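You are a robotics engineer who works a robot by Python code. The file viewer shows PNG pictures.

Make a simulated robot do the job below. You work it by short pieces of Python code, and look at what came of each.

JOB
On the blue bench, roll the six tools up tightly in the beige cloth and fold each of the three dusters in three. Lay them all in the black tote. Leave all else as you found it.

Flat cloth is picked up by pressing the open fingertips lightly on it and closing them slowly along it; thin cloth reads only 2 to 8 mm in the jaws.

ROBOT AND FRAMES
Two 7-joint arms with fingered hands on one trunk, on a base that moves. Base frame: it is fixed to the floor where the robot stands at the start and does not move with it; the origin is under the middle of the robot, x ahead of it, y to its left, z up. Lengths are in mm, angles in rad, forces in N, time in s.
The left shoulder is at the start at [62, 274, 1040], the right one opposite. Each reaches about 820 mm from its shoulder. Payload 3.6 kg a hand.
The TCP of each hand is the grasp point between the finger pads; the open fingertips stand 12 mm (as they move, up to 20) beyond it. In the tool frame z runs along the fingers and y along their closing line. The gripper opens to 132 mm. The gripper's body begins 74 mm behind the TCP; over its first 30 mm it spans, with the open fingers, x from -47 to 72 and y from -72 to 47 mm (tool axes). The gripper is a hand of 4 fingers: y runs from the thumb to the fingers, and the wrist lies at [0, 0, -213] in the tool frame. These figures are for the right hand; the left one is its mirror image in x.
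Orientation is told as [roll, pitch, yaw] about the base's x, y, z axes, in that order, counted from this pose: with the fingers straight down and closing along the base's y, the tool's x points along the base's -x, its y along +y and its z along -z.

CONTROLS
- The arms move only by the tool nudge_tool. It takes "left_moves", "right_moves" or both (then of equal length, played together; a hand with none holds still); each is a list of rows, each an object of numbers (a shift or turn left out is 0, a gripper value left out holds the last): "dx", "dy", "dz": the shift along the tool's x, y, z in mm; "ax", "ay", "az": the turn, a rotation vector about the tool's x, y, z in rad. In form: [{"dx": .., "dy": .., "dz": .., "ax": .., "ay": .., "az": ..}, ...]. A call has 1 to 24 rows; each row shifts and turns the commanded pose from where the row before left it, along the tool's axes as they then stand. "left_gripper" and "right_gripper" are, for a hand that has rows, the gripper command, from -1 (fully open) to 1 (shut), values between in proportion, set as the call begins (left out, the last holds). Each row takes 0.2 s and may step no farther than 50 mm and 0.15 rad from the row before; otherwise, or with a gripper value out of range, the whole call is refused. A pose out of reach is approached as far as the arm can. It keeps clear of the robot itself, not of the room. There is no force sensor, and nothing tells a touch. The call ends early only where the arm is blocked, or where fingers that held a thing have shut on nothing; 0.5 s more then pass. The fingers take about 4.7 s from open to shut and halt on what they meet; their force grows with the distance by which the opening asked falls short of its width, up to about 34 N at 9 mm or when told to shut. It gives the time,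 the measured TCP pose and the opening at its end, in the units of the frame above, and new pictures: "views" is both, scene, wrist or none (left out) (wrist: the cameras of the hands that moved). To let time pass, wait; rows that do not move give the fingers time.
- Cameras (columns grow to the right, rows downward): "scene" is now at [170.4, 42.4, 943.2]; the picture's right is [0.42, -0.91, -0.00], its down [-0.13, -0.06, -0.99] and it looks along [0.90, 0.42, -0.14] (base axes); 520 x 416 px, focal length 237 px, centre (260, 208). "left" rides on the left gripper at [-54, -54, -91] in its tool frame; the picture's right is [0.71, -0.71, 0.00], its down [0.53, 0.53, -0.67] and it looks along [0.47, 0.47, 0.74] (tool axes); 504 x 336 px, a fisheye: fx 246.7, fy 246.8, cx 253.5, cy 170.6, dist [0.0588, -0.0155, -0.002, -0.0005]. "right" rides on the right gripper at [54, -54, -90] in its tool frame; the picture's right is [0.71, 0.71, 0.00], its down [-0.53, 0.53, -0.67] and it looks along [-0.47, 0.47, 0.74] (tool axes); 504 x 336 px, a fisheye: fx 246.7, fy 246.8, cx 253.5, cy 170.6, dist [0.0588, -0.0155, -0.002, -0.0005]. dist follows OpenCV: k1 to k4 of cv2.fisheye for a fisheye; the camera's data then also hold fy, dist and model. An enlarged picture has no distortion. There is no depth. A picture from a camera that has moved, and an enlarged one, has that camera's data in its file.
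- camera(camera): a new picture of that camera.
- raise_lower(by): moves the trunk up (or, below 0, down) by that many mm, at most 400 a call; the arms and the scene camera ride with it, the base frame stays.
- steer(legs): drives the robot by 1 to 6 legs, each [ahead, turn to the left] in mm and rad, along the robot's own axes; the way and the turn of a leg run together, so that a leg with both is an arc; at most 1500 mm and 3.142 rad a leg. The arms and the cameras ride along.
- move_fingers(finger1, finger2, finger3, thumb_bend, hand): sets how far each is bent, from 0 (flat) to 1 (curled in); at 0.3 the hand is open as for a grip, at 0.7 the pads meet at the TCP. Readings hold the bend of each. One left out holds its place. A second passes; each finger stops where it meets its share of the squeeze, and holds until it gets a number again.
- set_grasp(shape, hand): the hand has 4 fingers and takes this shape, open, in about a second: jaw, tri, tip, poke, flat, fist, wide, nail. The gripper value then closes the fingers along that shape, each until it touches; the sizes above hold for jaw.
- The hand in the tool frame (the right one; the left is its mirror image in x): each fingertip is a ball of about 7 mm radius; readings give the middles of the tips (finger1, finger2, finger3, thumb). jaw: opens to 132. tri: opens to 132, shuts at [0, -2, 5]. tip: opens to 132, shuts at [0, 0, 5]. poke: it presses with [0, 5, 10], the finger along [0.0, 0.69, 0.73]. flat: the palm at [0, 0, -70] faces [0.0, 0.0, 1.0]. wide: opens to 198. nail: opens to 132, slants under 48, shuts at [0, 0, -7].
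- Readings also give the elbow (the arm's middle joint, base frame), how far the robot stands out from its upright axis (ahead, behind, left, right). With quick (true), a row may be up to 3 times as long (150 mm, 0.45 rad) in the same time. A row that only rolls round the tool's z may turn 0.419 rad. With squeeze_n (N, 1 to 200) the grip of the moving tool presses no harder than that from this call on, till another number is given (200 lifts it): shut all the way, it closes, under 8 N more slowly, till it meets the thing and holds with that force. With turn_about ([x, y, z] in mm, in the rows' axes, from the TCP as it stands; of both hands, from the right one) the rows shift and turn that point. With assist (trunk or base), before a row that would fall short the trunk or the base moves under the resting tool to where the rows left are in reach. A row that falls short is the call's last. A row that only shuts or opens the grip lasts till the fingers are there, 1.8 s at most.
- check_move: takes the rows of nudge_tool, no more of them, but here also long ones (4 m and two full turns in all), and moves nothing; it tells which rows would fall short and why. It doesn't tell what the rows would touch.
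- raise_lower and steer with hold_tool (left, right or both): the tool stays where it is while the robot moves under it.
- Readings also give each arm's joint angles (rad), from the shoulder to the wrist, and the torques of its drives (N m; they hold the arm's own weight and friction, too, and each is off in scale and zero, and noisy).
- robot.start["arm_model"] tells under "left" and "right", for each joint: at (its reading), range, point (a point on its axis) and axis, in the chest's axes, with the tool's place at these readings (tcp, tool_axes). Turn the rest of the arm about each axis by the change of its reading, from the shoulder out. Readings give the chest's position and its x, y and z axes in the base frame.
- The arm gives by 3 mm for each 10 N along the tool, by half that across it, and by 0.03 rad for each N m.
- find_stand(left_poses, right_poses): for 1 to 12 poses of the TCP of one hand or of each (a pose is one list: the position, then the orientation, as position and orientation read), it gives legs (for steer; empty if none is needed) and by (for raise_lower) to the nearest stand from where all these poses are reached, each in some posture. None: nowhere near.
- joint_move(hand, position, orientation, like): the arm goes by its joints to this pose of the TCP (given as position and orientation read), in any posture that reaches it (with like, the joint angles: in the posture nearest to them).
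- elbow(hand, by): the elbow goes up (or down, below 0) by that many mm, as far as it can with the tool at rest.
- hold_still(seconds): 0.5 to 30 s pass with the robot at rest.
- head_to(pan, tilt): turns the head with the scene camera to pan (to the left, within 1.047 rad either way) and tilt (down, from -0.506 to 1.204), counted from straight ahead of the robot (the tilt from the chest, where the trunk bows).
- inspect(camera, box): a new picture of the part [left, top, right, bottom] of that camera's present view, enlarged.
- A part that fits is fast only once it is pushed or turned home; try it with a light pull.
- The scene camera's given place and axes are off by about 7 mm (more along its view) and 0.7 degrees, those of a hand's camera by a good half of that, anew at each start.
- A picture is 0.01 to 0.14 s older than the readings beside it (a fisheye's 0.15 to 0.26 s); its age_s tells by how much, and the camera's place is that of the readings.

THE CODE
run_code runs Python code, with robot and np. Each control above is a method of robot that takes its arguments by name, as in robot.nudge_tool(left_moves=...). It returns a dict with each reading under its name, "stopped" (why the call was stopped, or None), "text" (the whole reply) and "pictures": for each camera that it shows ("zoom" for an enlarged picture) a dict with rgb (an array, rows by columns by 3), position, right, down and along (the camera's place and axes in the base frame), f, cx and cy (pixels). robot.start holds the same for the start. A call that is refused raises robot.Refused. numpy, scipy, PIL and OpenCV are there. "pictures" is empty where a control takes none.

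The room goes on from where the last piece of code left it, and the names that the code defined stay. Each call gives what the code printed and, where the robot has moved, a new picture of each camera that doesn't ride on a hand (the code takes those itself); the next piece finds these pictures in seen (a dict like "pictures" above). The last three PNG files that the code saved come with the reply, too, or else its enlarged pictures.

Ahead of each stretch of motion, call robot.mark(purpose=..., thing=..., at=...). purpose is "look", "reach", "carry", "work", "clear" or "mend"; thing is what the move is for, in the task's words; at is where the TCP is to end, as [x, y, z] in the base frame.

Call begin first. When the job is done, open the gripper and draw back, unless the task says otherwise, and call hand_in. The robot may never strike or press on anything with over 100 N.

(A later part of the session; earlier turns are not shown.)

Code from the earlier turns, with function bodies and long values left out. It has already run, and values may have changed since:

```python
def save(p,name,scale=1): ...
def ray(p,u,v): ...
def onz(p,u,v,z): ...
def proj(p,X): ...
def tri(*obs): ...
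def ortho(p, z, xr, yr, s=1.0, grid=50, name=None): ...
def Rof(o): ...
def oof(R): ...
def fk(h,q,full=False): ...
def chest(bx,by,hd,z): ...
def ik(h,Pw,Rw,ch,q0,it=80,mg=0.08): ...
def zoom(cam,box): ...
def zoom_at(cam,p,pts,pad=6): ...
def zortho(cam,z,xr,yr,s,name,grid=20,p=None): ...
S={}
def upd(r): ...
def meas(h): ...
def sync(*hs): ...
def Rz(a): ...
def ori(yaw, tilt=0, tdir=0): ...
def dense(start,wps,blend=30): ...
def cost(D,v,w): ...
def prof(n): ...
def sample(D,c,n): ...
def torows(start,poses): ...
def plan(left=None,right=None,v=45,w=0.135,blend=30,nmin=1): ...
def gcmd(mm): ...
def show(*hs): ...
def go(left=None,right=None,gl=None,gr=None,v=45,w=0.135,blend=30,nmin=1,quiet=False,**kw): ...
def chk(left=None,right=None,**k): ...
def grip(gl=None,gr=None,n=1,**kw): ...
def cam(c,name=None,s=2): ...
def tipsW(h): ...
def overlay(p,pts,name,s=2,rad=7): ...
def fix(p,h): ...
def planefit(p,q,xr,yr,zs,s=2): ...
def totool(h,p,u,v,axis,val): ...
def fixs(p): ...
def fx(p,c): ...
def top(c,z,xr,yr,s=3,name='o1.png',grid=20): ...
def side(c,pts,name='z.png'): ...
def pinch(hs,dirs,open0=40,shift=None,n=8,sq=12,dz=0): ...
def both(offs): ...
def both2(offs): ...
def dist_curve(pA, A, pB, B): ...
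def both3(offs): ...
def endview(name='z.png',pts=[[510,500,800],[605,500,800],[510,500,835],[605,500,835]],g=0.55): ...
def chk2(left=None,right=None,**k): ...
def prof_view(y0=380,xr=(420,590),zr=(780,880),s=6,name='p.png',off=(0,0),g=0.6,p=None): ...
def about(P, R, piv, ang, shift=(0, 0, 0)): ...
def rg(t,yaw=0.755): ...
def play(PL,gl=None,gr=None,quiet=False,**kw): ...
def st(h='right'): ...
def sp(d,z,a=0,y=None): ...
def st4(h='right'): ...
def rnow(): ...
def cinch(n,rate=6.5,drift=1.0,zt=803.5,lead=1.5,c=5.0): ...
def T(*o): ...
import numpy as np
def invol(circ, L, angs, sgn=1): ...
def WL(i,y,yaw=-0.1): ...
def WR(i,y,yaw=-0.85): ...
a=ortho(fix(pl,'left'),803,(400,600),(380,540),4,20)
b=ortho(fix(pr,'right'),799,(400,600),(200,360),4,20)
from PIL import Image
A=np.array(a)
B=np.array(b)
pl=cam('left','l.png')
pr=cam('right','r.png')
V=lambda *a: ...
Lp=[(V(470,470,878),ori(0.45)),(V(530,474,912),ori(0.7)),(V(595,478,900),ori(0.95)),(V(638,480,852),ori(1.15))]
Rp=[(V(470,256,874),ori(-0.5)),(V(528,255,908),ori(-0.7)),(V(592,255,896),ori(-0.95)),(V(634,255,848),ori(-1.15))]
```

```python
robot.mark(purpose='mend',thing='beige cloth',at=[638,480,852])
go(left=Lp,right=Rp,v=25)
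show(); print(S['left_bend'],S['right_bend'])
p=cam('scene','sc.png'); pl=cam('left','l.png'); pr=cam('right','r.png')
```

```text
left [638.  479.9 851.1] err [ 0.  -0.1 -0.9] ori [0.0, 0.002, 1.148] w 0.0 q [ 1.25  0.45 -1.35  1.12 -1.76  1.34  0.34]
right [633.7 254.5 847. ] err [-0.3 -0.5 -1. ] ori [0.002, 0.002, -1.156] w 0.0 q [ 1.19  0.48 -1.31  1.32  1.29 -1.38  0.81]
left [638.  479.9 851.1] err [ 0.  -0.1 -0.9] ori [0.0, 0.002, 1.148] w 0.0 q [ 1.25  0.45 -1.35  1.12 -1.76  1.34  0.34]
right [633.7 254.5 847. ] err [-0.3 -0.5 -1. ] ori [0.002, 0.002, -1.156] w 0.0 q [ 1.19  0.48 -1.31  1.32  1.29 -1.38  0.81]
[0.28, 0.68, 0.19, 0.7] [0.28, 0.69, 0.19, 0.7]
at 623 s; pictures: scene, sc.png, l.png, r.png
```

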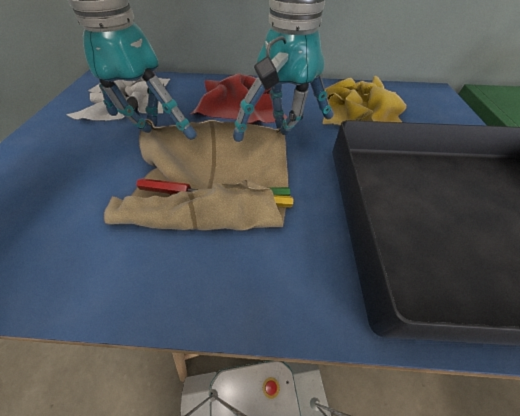

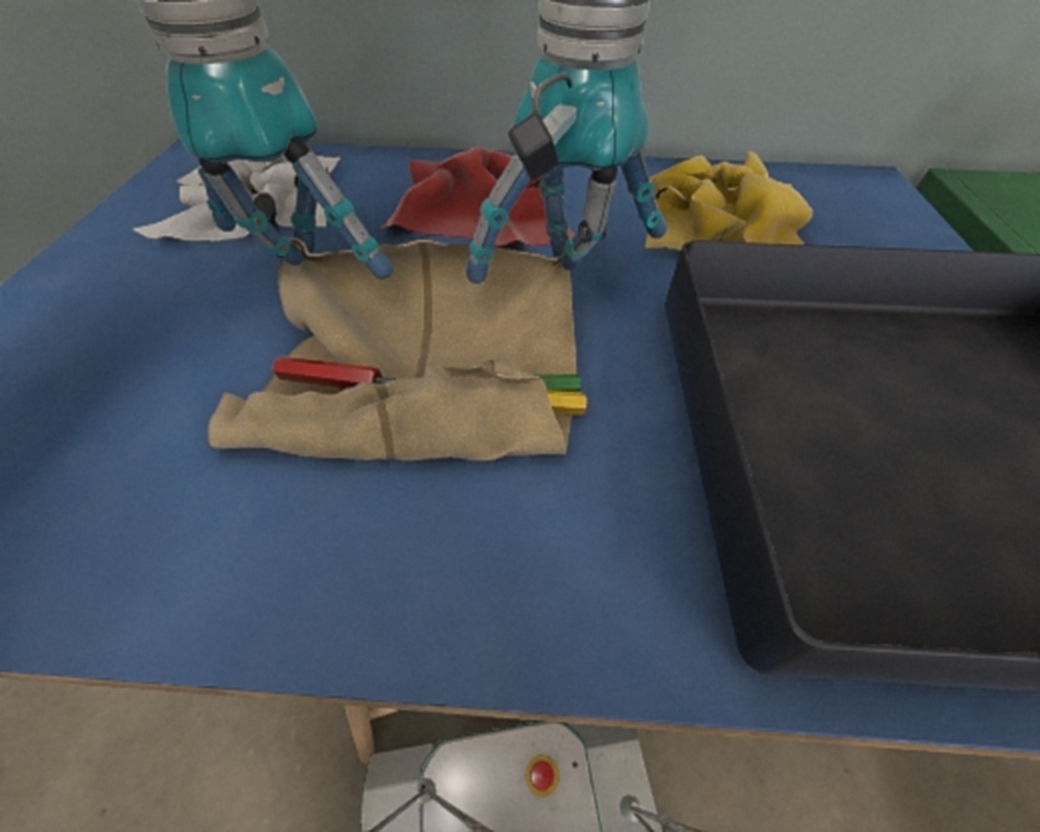

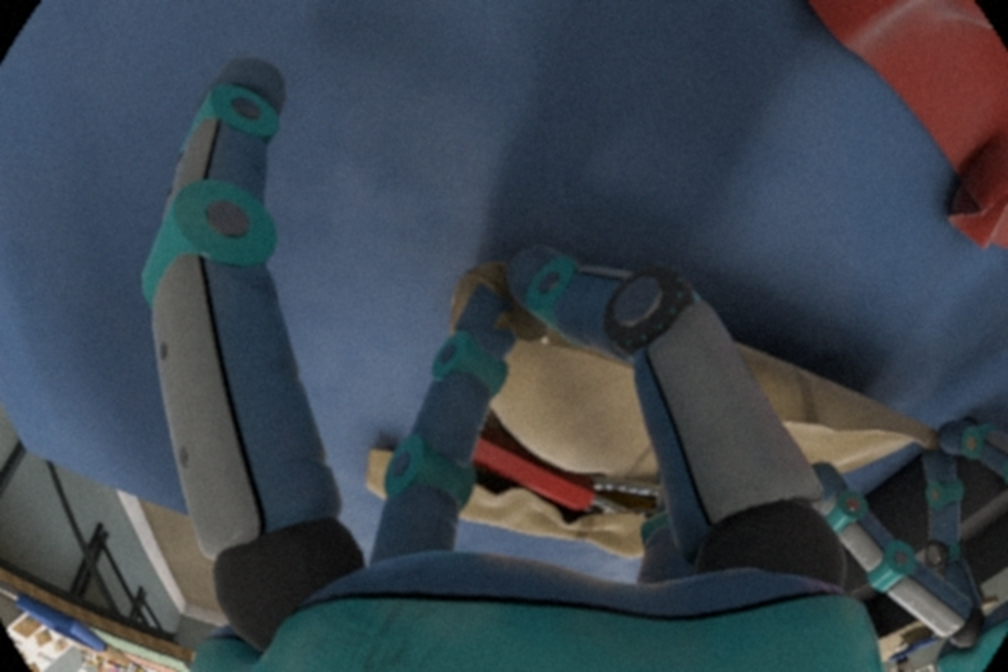

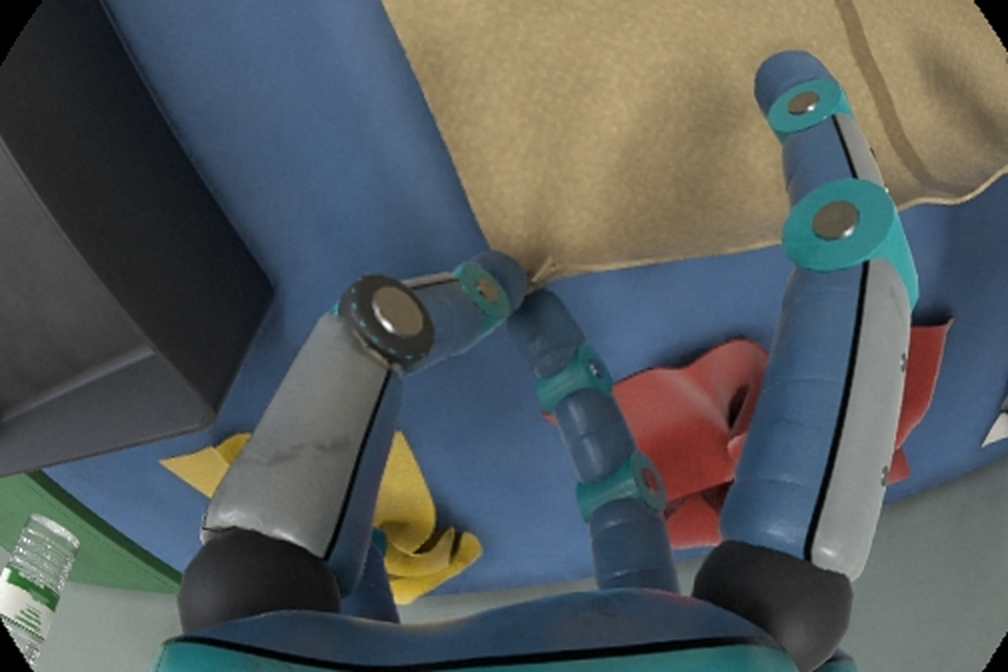

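```python
Lp=[(V(660,486,835),ori(1.2)),(V(670,488,822),ori(1.2))]
Rp=[(V(645,254,830),ori(-1.2)),(V(651,254,817),ori(-1.2))]
print(chk2(Lp,Rp))
go(left=Lp,right=Rp,v=15)
show(); print(S['left_bend'],S['right_bend'])
p=cam('scene','sc.png'); pl=cam('left','l.png'); pr=cam('right','r.png')
```

```text
every row is in reach
left [669.6 485.6 821.3] err [-0.4 -2.4 -0.7] ori [0.002, 0.005, 1.199] w 0.0 q [ 1.25  0.3  -1.34  0.77 -1.74  1.28  0.18]
right [650.7 255.7 816.6] err [-0.3  1.7 -0.4] ori [0.0, 0.002, -1.196] w 0.0 q [ 1.16  0.41 -1.31  1.16  1.28 -1.33  0.75]
left [669.6 485.6 821.3] err [-0.4 -2.4 -0.7] ori [0.002, 0.005, 1.199] w 0.0 q [ 1.25  0.3  -1.34  0.77 -1.74  1.28  0.18]
right [650.7 255.7 816.6] err [-0.3  1.7 -0.4] ori [0.0, 0.002, -1.196] w 0.0 q [ 1.16  0.41 -1.31  1.16  1.28 -1.33  0.75]
[0.28, 0.68, 0.18, 0.7] [0.28, 0.69, 0.19, 0.7]
at 624 s; pictures: scene, sc.png, l.png, r.png
```

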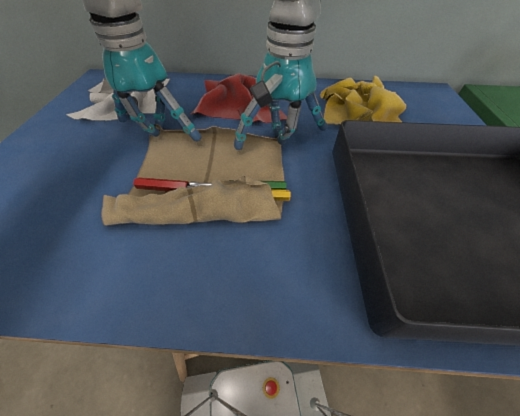

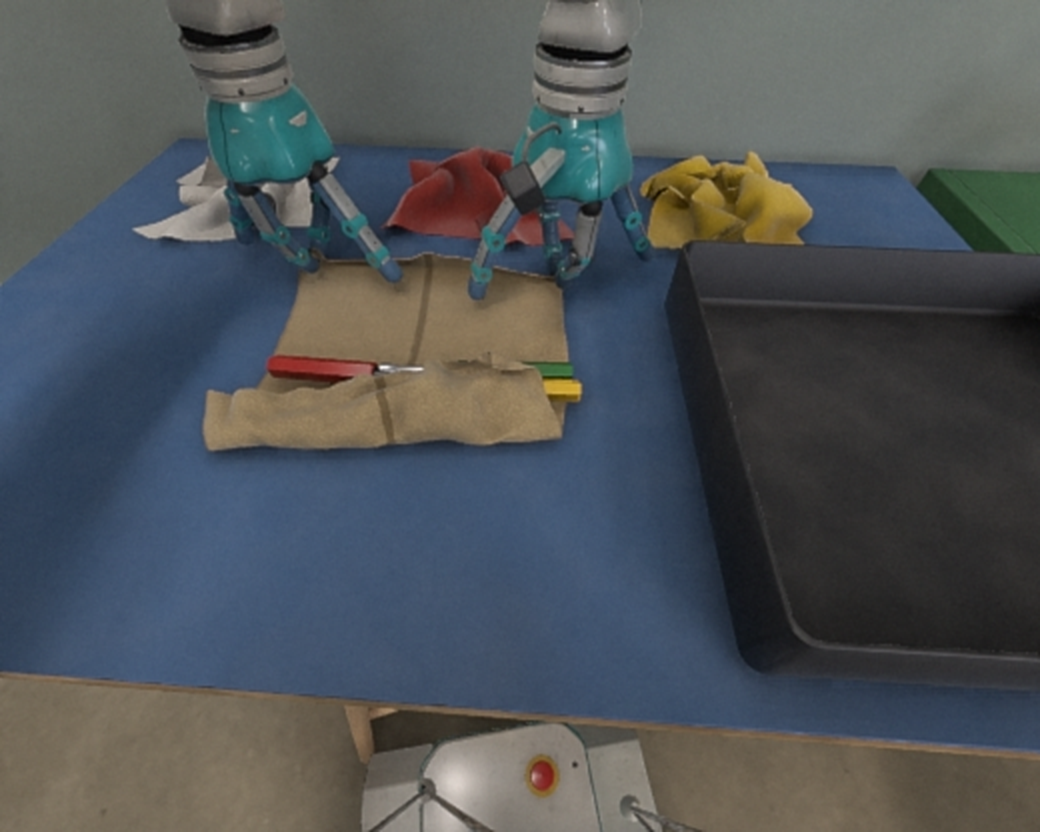

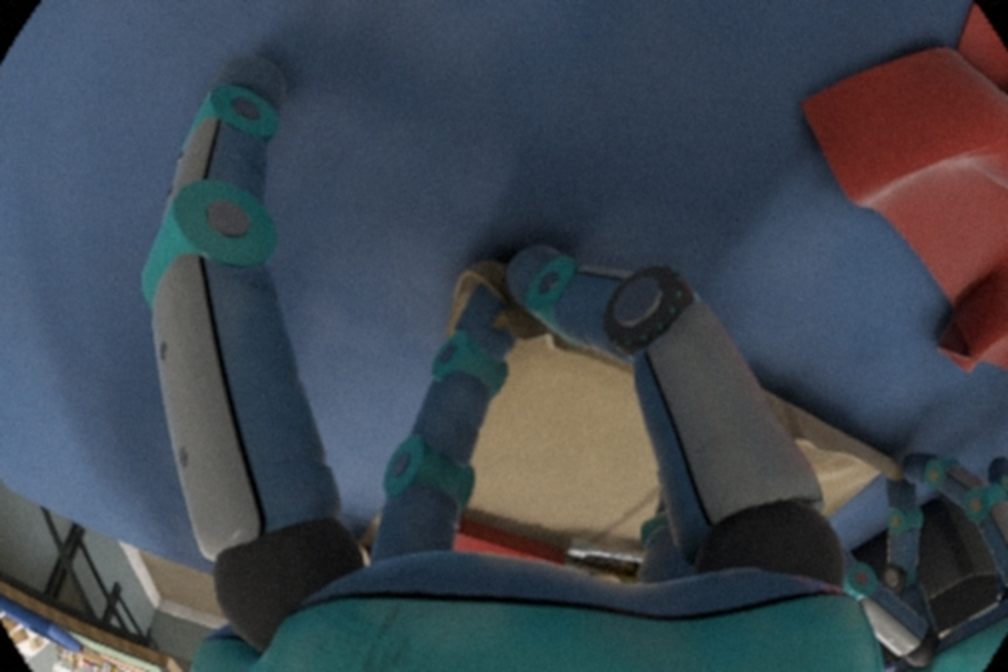

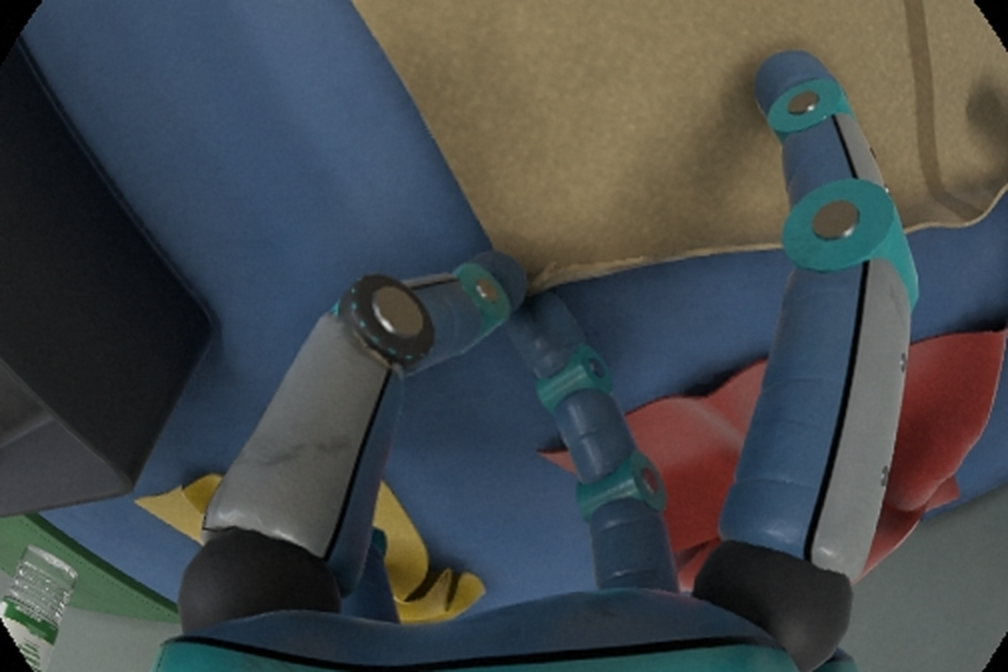

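```python
robot.mark(purpose='clear',thing='beige cloth',at=[600,500,875])
grip(gl=26,gr=26,n=3)
go(left=[(V(674,491,832),ori(1.2)),(V(660,500,865),ori(1.1)),(V(600,520,880),ori(0.7))],right=[(V(654,252,828),ori(-1.2)),(V(645,258,870),ori(-1.1)),(V(590,265,890),ori(-0.7))],v=30)
show()
p=cam('scene','sc.png'); pl=cam('left','l.png'); pr=cam('right','r.png')
top('scene',812,(440,700),(210,550),3,'top.png',20)
```

```text
left [670.6 488.3 821.7] err [ 0.6  0.3 -0.3] ori [0.0, 0.0, 1.201] w 26.6 q [ 1.25  0.3  -1.34  0.77 -1.74  1.28  0.18]
right [650.7 253.2 816.3] err [-0.3 -0.8 -0.7] ori [-0.004, -0.002, -1.197] w 24.6 q [ 1.16  0.42 -1.31  1.16  1.28 -1.33  0.76]
left [599.8 520.5 879.8] err [-0.2  0.5 -0.2] ori [0.005, 0.0, 0.705] w 26.4 q [ 1.25  0.66 -1.36  1.43 -1.74  1.36 -0.01]
right [589.8 263.7 889.1] err [-0.2 -1.3 -0.9] ori [0.0, -0.003, -0.698] w 24.6 q [ 1.25  0.54 -1.32  1.57  1.33 -1.45  0.55]
left [599.8 520.5 879.8] err [-0.2  0.5 -0.2] ori [0.005, 0.0, 0.705] w 26.4 q [ 1.25  0.66 -1.36  1.43 -1.74  1.36 -0.01]
right [589.8 263.7 889.1] err [-0.2 -1.3 -0.9] ori [0.0, -0.003, -0.698] w 24.6 q [ 1.25  0.54 -1.32  1.57  1.33 -1.45  0.55]
at 627 s; pictures: scene, l.png, r.png, top.png
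```

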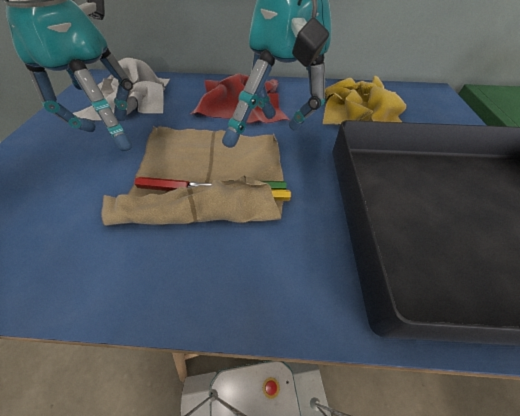

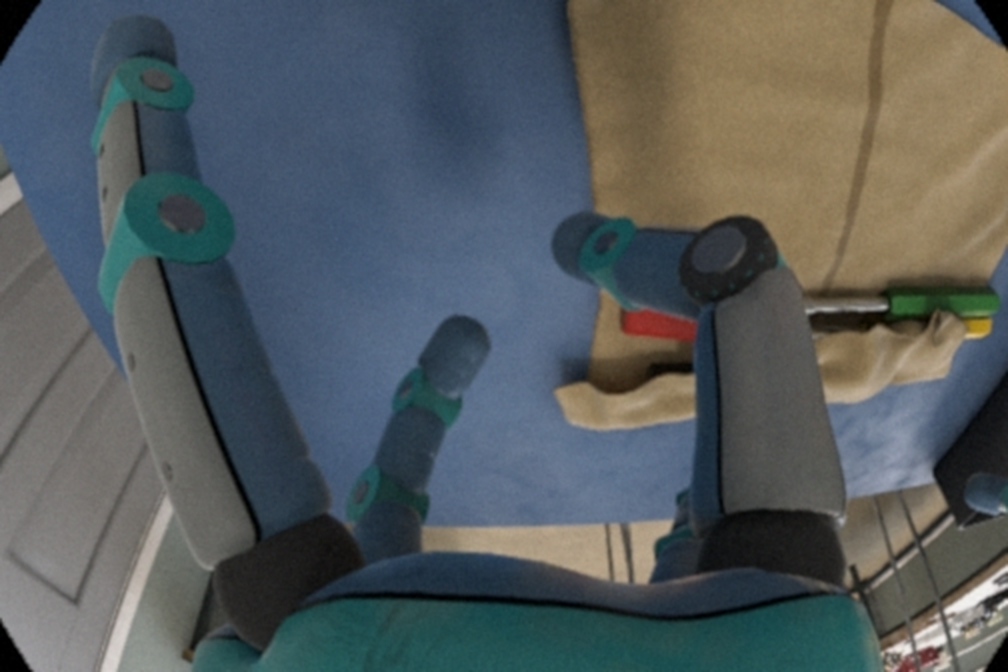

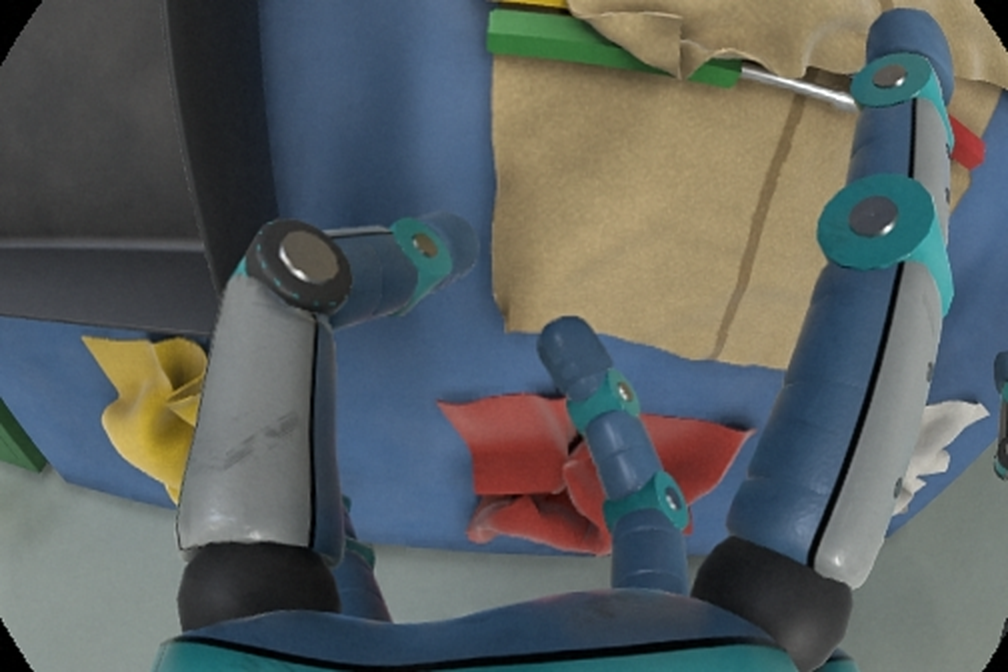

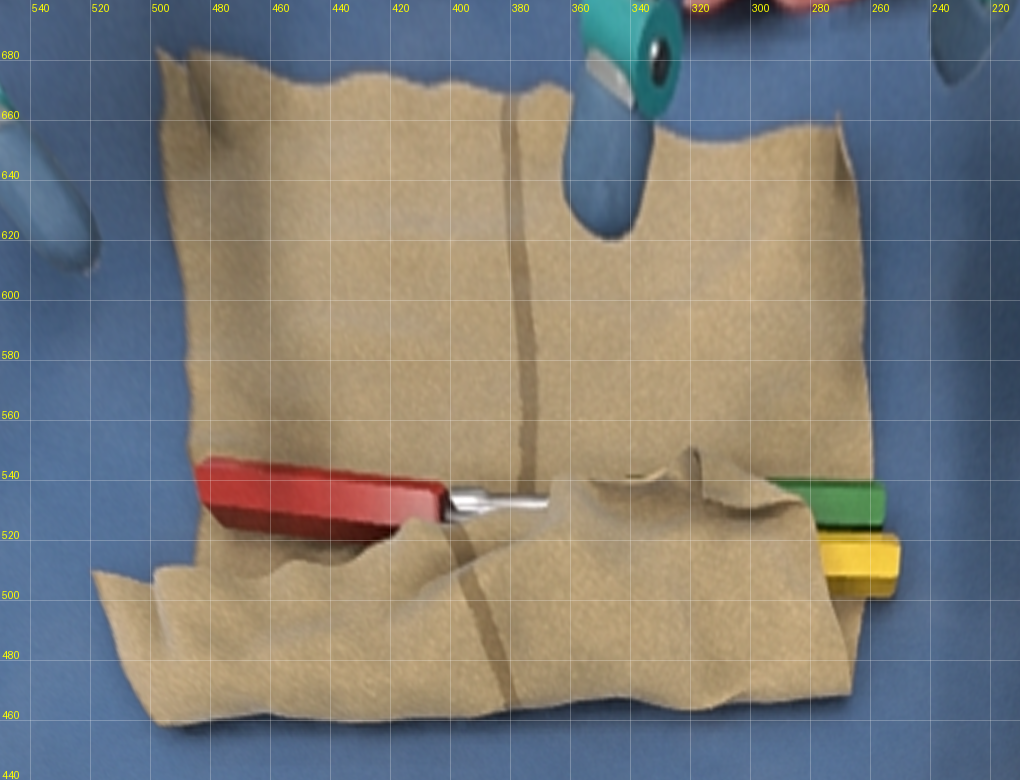

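```python
z1=side('scene',[V(470,260,800),V(560,350,840)],'z1.png')
z2=side('right',[V(490,250,800),V(560,350,840)],'z2.png')
z3=side('left',[V(460,450,800),V(550,530,830)],'z3.png')
```

```text
at 627 s; pictures: z1.png, z2.png, z3.png
```

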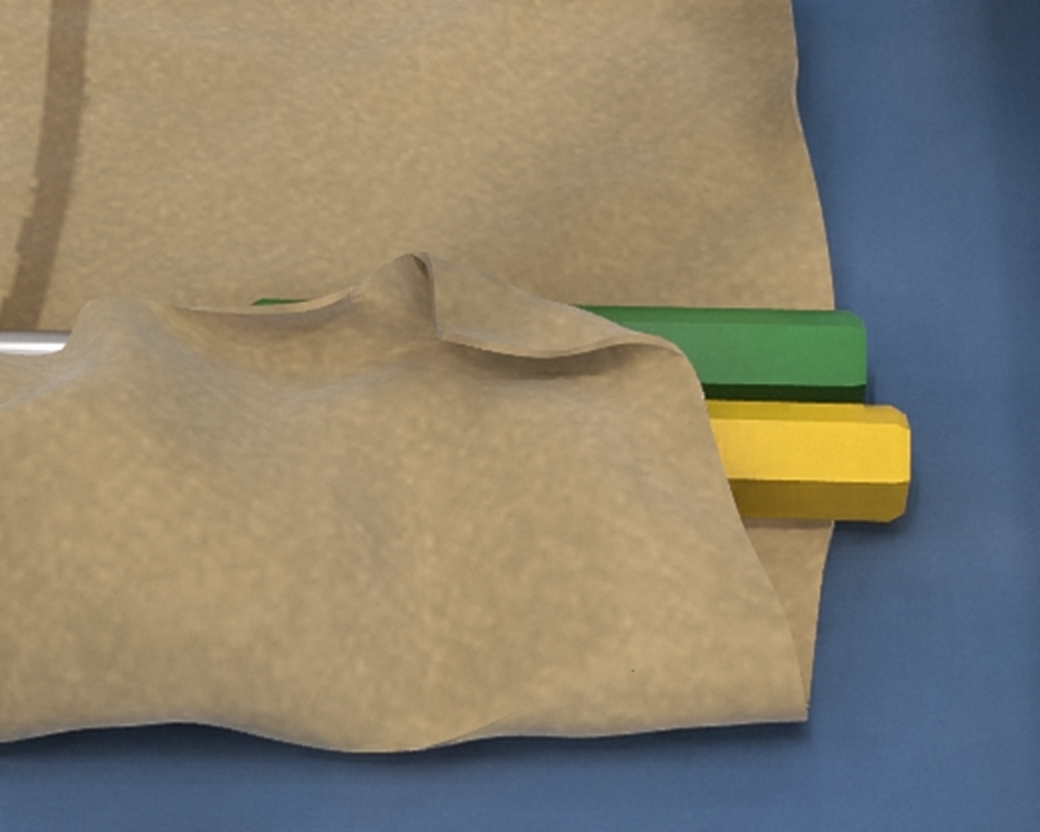

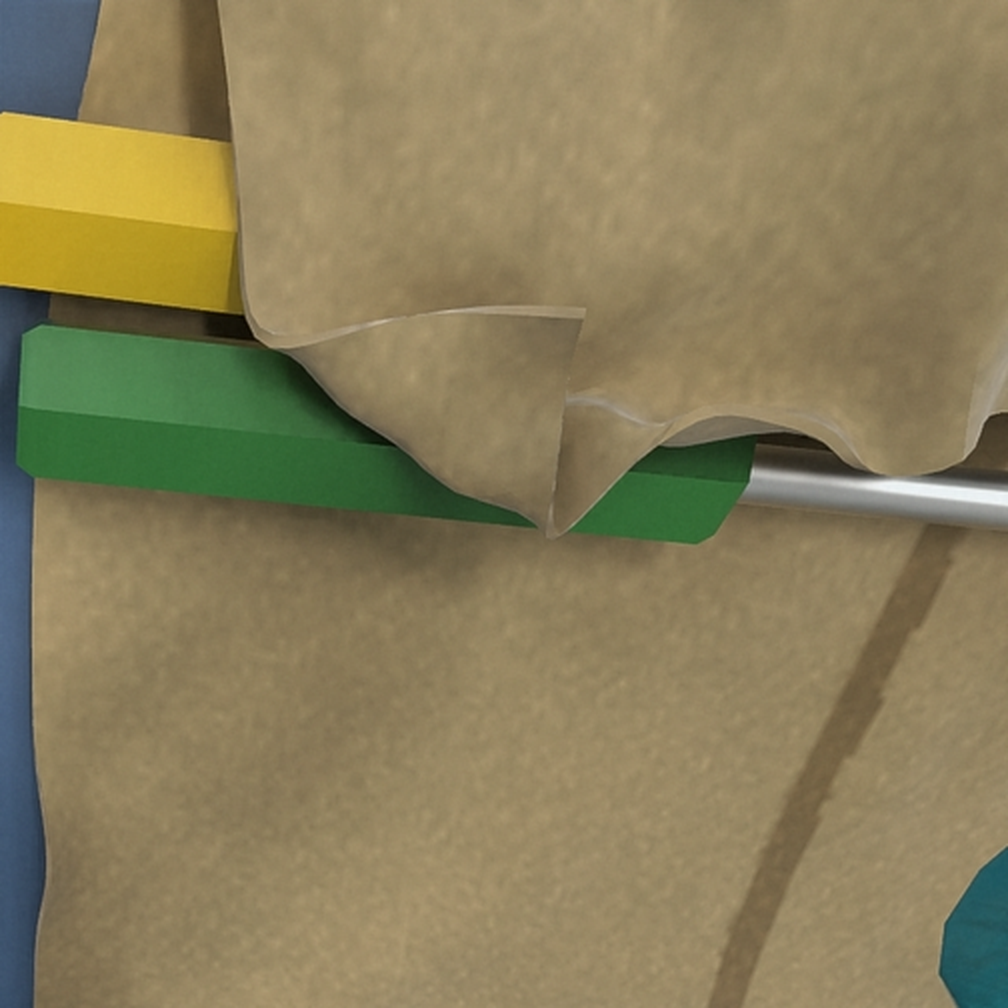

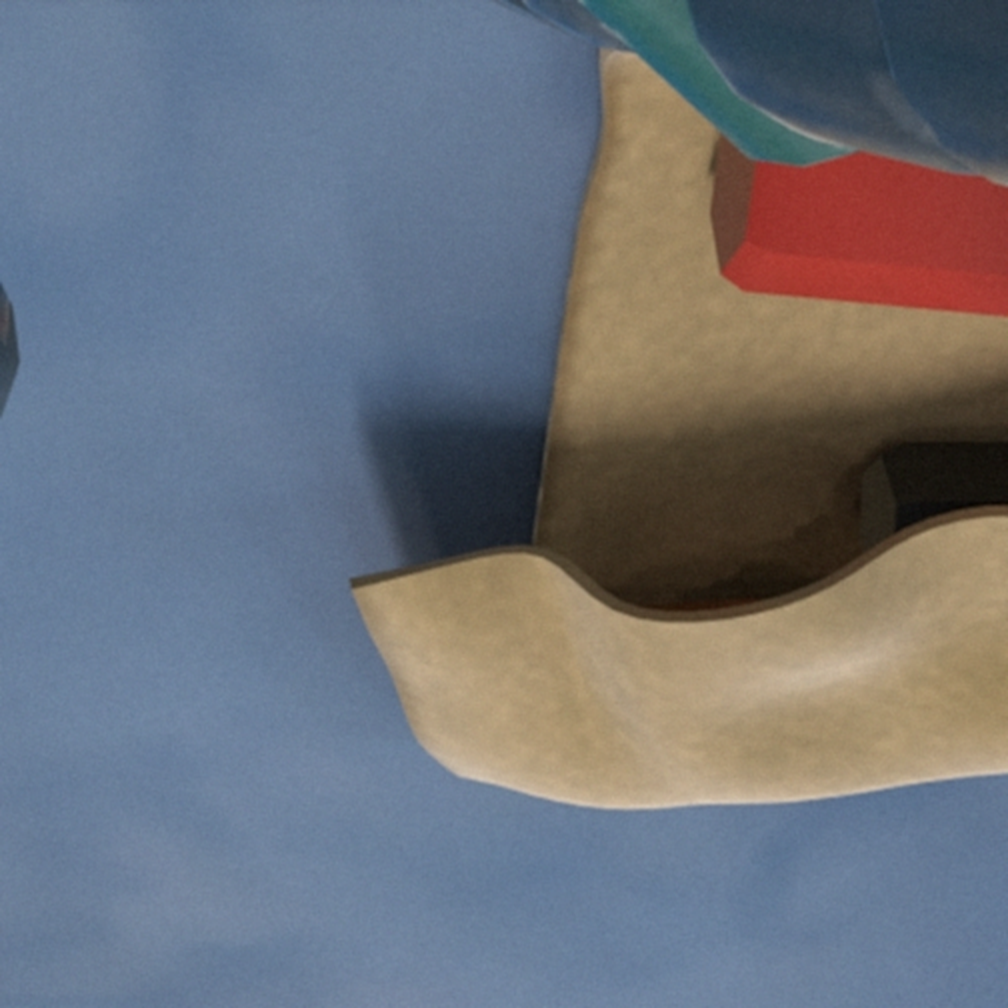

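```python
print(type(z1), z1['rgb'].shape, z2['rgb'].shape, z3['rgb'].shape)
z2f=fix(z2,'right'); z3f=fix(z3,'left')
def T2(a,pa,b,pb):
    sa=1040/a['rgb'].shape[1] if a['rgb'].shape[1]!=a['rgb'].shape[0] else 1008/a['rgb'].shape[1]
    sb=1040/b['rgb'].shape[1] if b['rgb'].shape[1]!=b['rgb'].shape[0] else 1008/b['rgb'].shape[1]
    return tri((a,pa[0]/sa,pa[1]/sa),(b,pb[0]/sb,pb[1]/sb))
print('corner',T2(z1,(437,338),z2f,(585,312)))
print('peak',T2(z1,(420,255),z2f,(553,535)))
print('fold',T2(z1,(682,348),z2f,(275,343)))
print('green end',T2(z1,(862,385),z2f,(35,327)))
z4=side('scene',[V(460,450,800),V(550,530,830)],'z4.png')
```

```text
<class 'dict'> (416, 520, 3) (504, 504, 3) (504, 504, 3)
corner (array([522.6, 312.3, 822.9]), [2.2, 2.2])
peak (array([543. , 316.6, 818.9]), [1.3, 1.3])
fold (array([527.9, 280.3, 816.6]), [0.8, 0.8])
green end (array([529.5, 254.3, 807.8]), [1.2, 1.2])
at 627 s; pictures: z4.png
```

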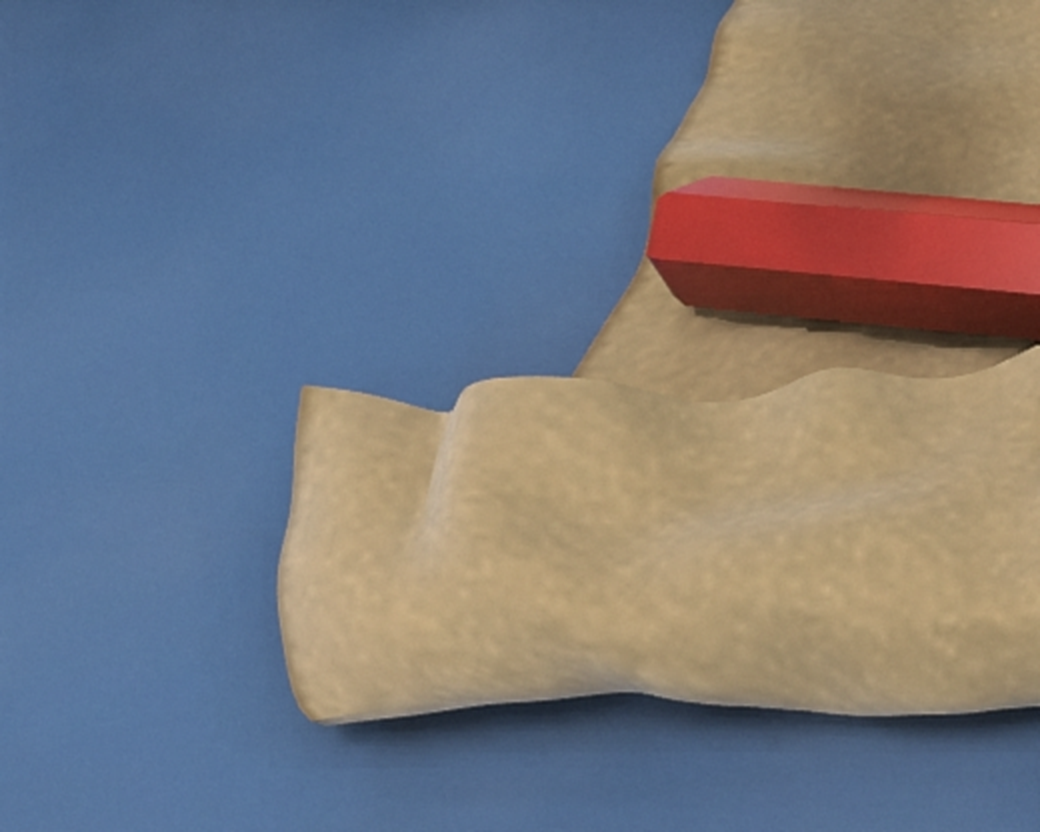

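```python
print('L corner',T2(z4,(304,386),z3f,(352,582)))
print('L hump',T2(z4,(560,378),z3f,(670,617)))
print('L fold',T2(z4,(310,718),z3f,(455,773)))
print('red end',T2(z4,(650,257),z3f,(722,272)))
for z in (815,820,825):
    print(z,onz(z2f,585/2,312/2,z),onz(z2f,553/2,535/2,z),onz(z2f,275/2,343/2,z), onz(z3f,352/2,582/2,z+5))
print(z2f['position'],z3f['position'])
```

```text
L corner (array([503.7, 511.2, 819. ]), [1.7, 1.7])
L hump (array([502.6, 481.7, 821.5]), [1.6, 1.6])
L fold (array([462.1, 500.3, 807. ]), [1.0, 1.0])
red end (array([532. , 480.6, 813.1]), [1.3, 1.3])
815 [522.306 312.665 815.   ] [543.211 316.68  815.   ] [527.881 279.714 815.   ] [506.277 509.79  820.   ]
820 [522.097 310.976 820.   ] [542.373 314.87  820.   ] [527.504 279.016 820.   ] [511.811 510.031 825.   ]
825 [521.888 309.286 825.   ] [541.535 313.059 825.   ] [527.127 278.317 825.   ] [517.345 510.272 830.   ]
[515.356 256.482 981.25 ] [673.68  517.09  971.248]
at 627 s; pictures: none, as the robot has not moved
```

```python
RLa=ori(0.35,0.42,-np.pi/2+0.35); RRa=ori(-0.3)
print(RLa[:,2],RLa[:,1])
robot.mark(purpose='mend',thing='beige cloth',at=[495,503,824])
Lp=[(V(505,512,855),RLa),(V(494,506,834),RLa),(V(495,503,824),RLa)]
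Rp=[(V(522,286,860),RRa),(V(519,287,840),RRa),(V(519,287,829),RRa)]
print(chk2(Lp,Rp))
go(left=Lp,right=Rp,v=30,blend=10)
show(); print(tipsW('left'),tipsW('right'))
z1=side('scene',[V(470,260,800),V(560,350,840)],'z1.png')
pl=cam('left','l.png'); pr=cam('right','r.png')
```

```text
[ 0.14  -0.383 -0.913] [-0.313  0.858 -0.408]
every row is in reach
left [495.1 502.5 824.4] err [ 0.1 -0.5  0.4] ori [-0.424, 0.0, 0.352] w 26.4 q [ 0.89  0.96 -1.32  1.92 -1.91  0.88 -0.26]
right [518.2 286.3 828.3] err [-0.8 -0.7 -0.7] ori [-0.006, 0.0, -0.303] w 24.6 q [ 1.18  0.45 -1.45  1.66  1.21 -1.36  0.37]
left [495.1 502.5 824.4] err [ 0.1 -0.5  0.4] ori [-0.424, 0.0, 0.352] w 26.4 q [ 0.89  0.96 -1.32  1.92 -1.91  0.88 -0.26]
right [518.2 286.3 828.3] err [-0.8 -0.7 -0.7] ori [-0.006, 0.0, -0.303] w 24.6 q [ 1.18  0.45 -1.45  1.66  1.21 -1.36  0.37]
[[584.277 539.02  833.447]
 [489.599 517.767 812.467]
 [405.784 473.031 832.312]
 [502.161 482.696 828.623]] [[426.93  315.416 837.597]
 [524.295 304.79  822.683]
 [606.552 259.247 835.297]
 [512.696 267.353 823.918]]
at 629 s; pictures: scene, z1.png, l.png, r.png
```

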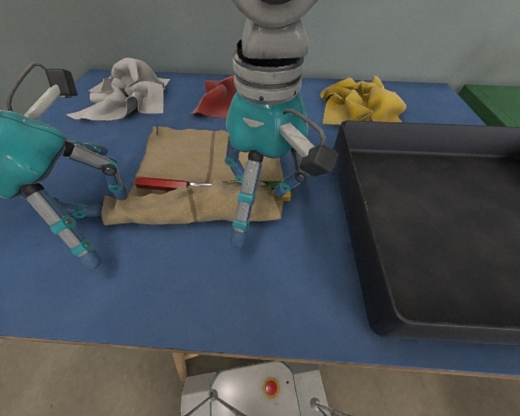

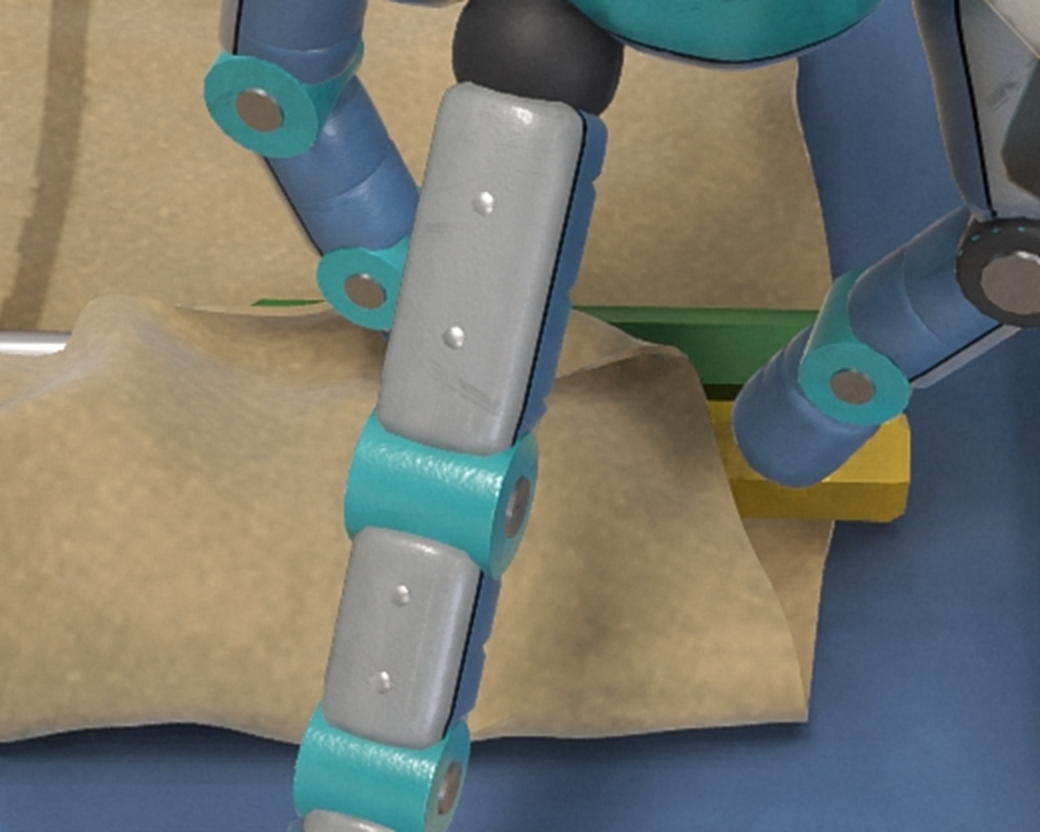

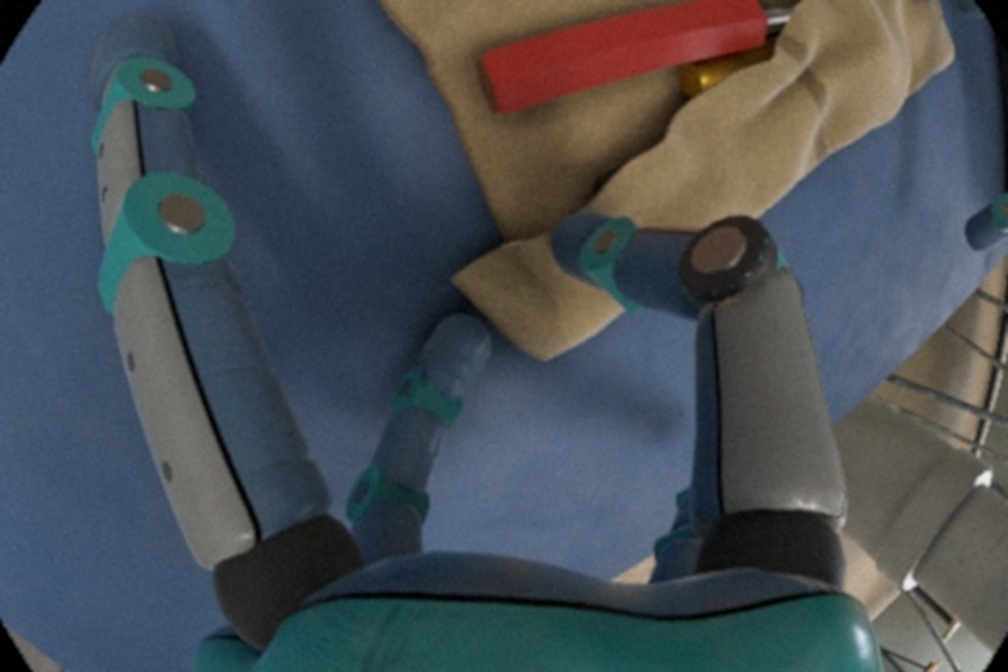

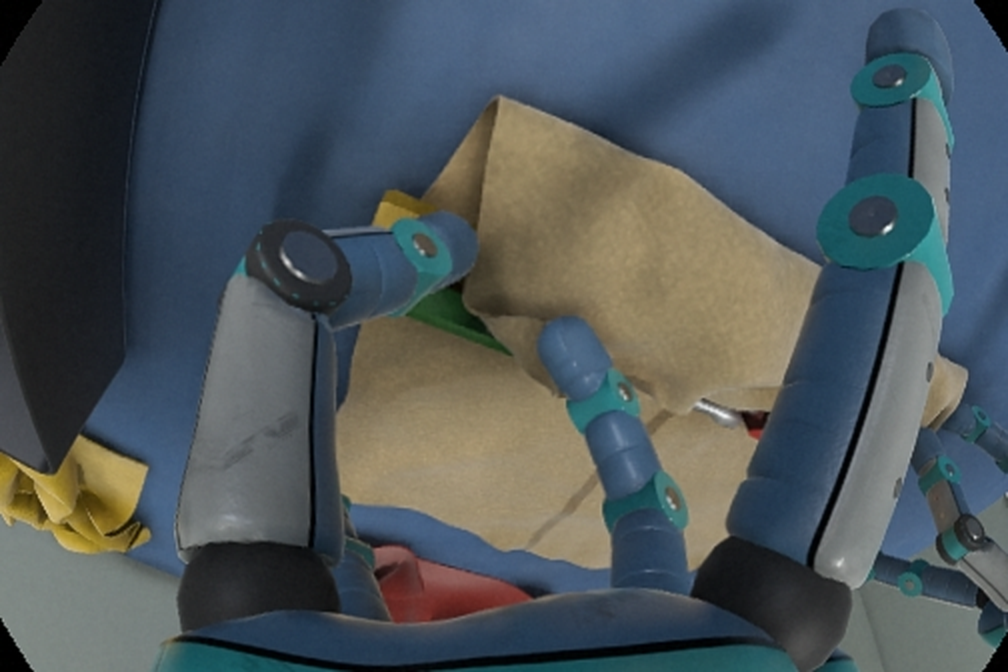

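```python
go(left=[V(495,502,824),V(495,502,825),V(494,503,828)],right=[V(535,279,828),V(552,270,826),V(556,268,840)],gl=0,v=8,squeeze_n=12,blend=5)
show(); print(S['left_bend'])
z1=side('scene',[V(470,260,800),V(560,350,840)],'z1.png')
pl=cam('left','l.png'); pr=cam('right','r.png')
```

```text
left [494.6 503.3 828.3] err [0.6 0.3 0.3] ori [-0.422, 0.0, 0.353] w 0.0 q [ 0.9   0.97 -1.31  1.92 -1.91  0.88 -0.25]
right [556.  267.  839.6] err [ 0.  -1.  -0.4] ori [-0.005, -0.001, -0.305] w 24.6 q [ 1.2   0.51 -1.42  1.61  1.26 -1.36  0.25]
left [494.6 503.3 828.3] err [0.6 0.3 0.3] ori [-0.422, 0.0, 0.353] w 0.0 q [ 0.9   0.97 -1.31  1.92 -1.91  0.88 -0.25]
right [556.  267.  839.6] err [ 0.  -1.  -0.4] ori [-0.005, -0.001, -0.305] w 24.6 q [ 1.2   0.51 -1.42  1.61  1.26 -1.36  0.25]
[0.13, 0.66, 0.15, 0.7]
at 634 s; pictures: scene, z1.png, l.png, r.png
```

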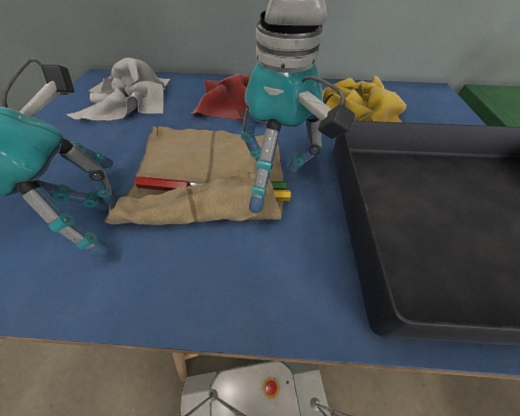

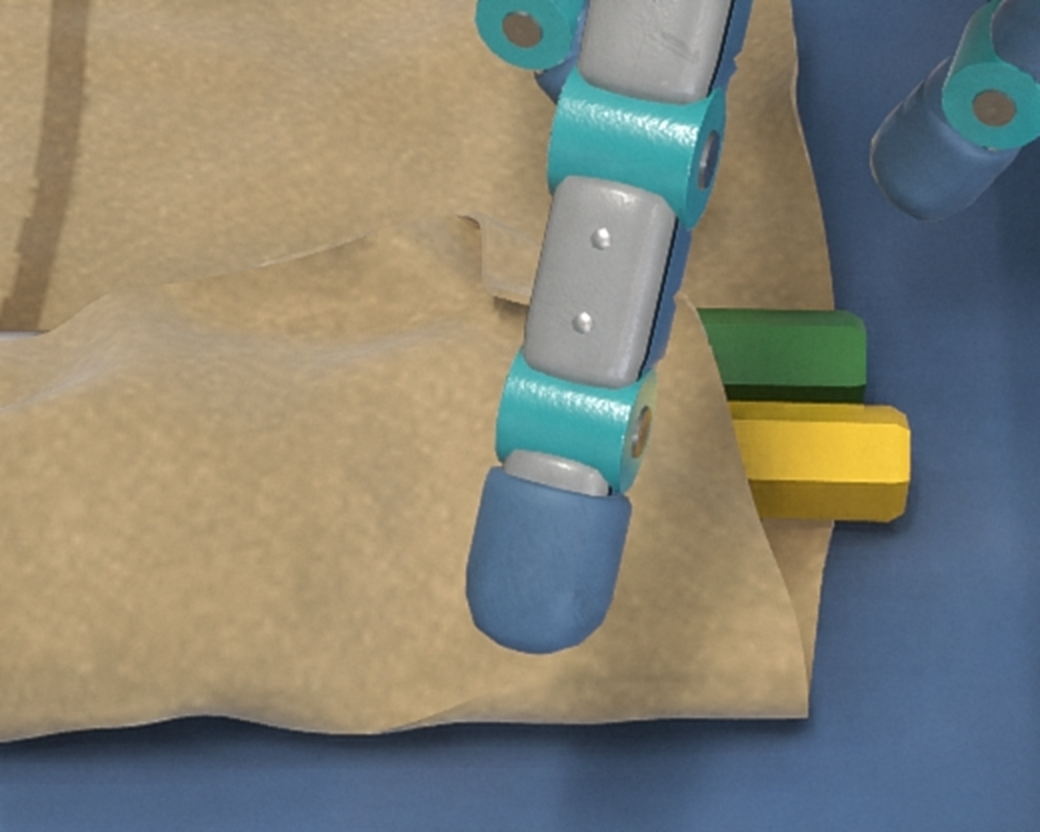

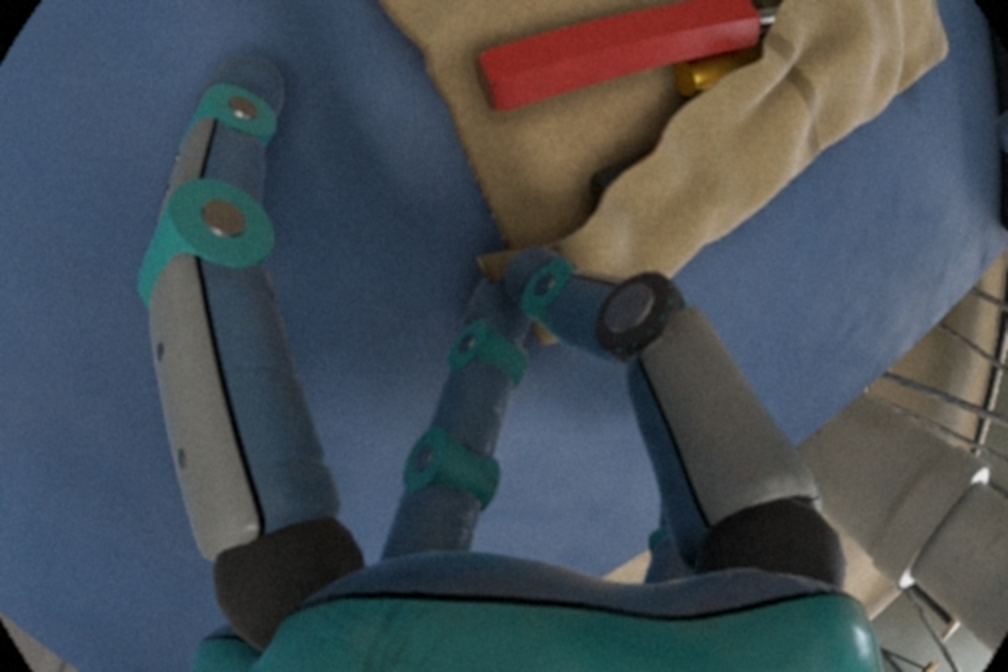

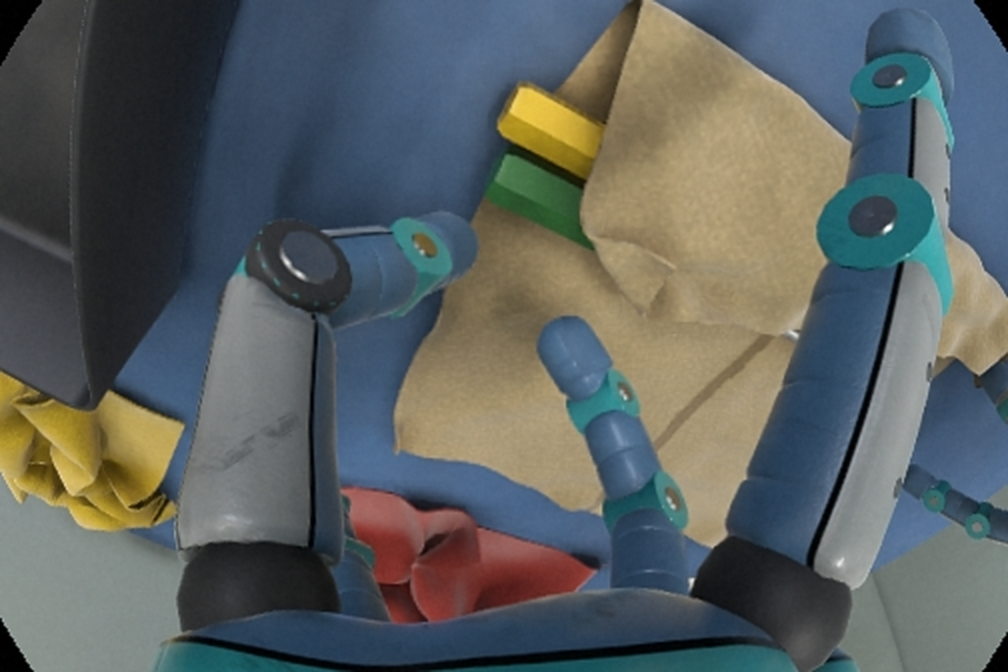

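```python
z2=side('right',[V(510,270,810),V(565,330,825)],'z2.png'); z2f=fix(z2,'right')
top('right',816,(490,590),(250,350),8,'top.png',10)
```

```text
at 634 s; pictures: z2.png, top.png
```

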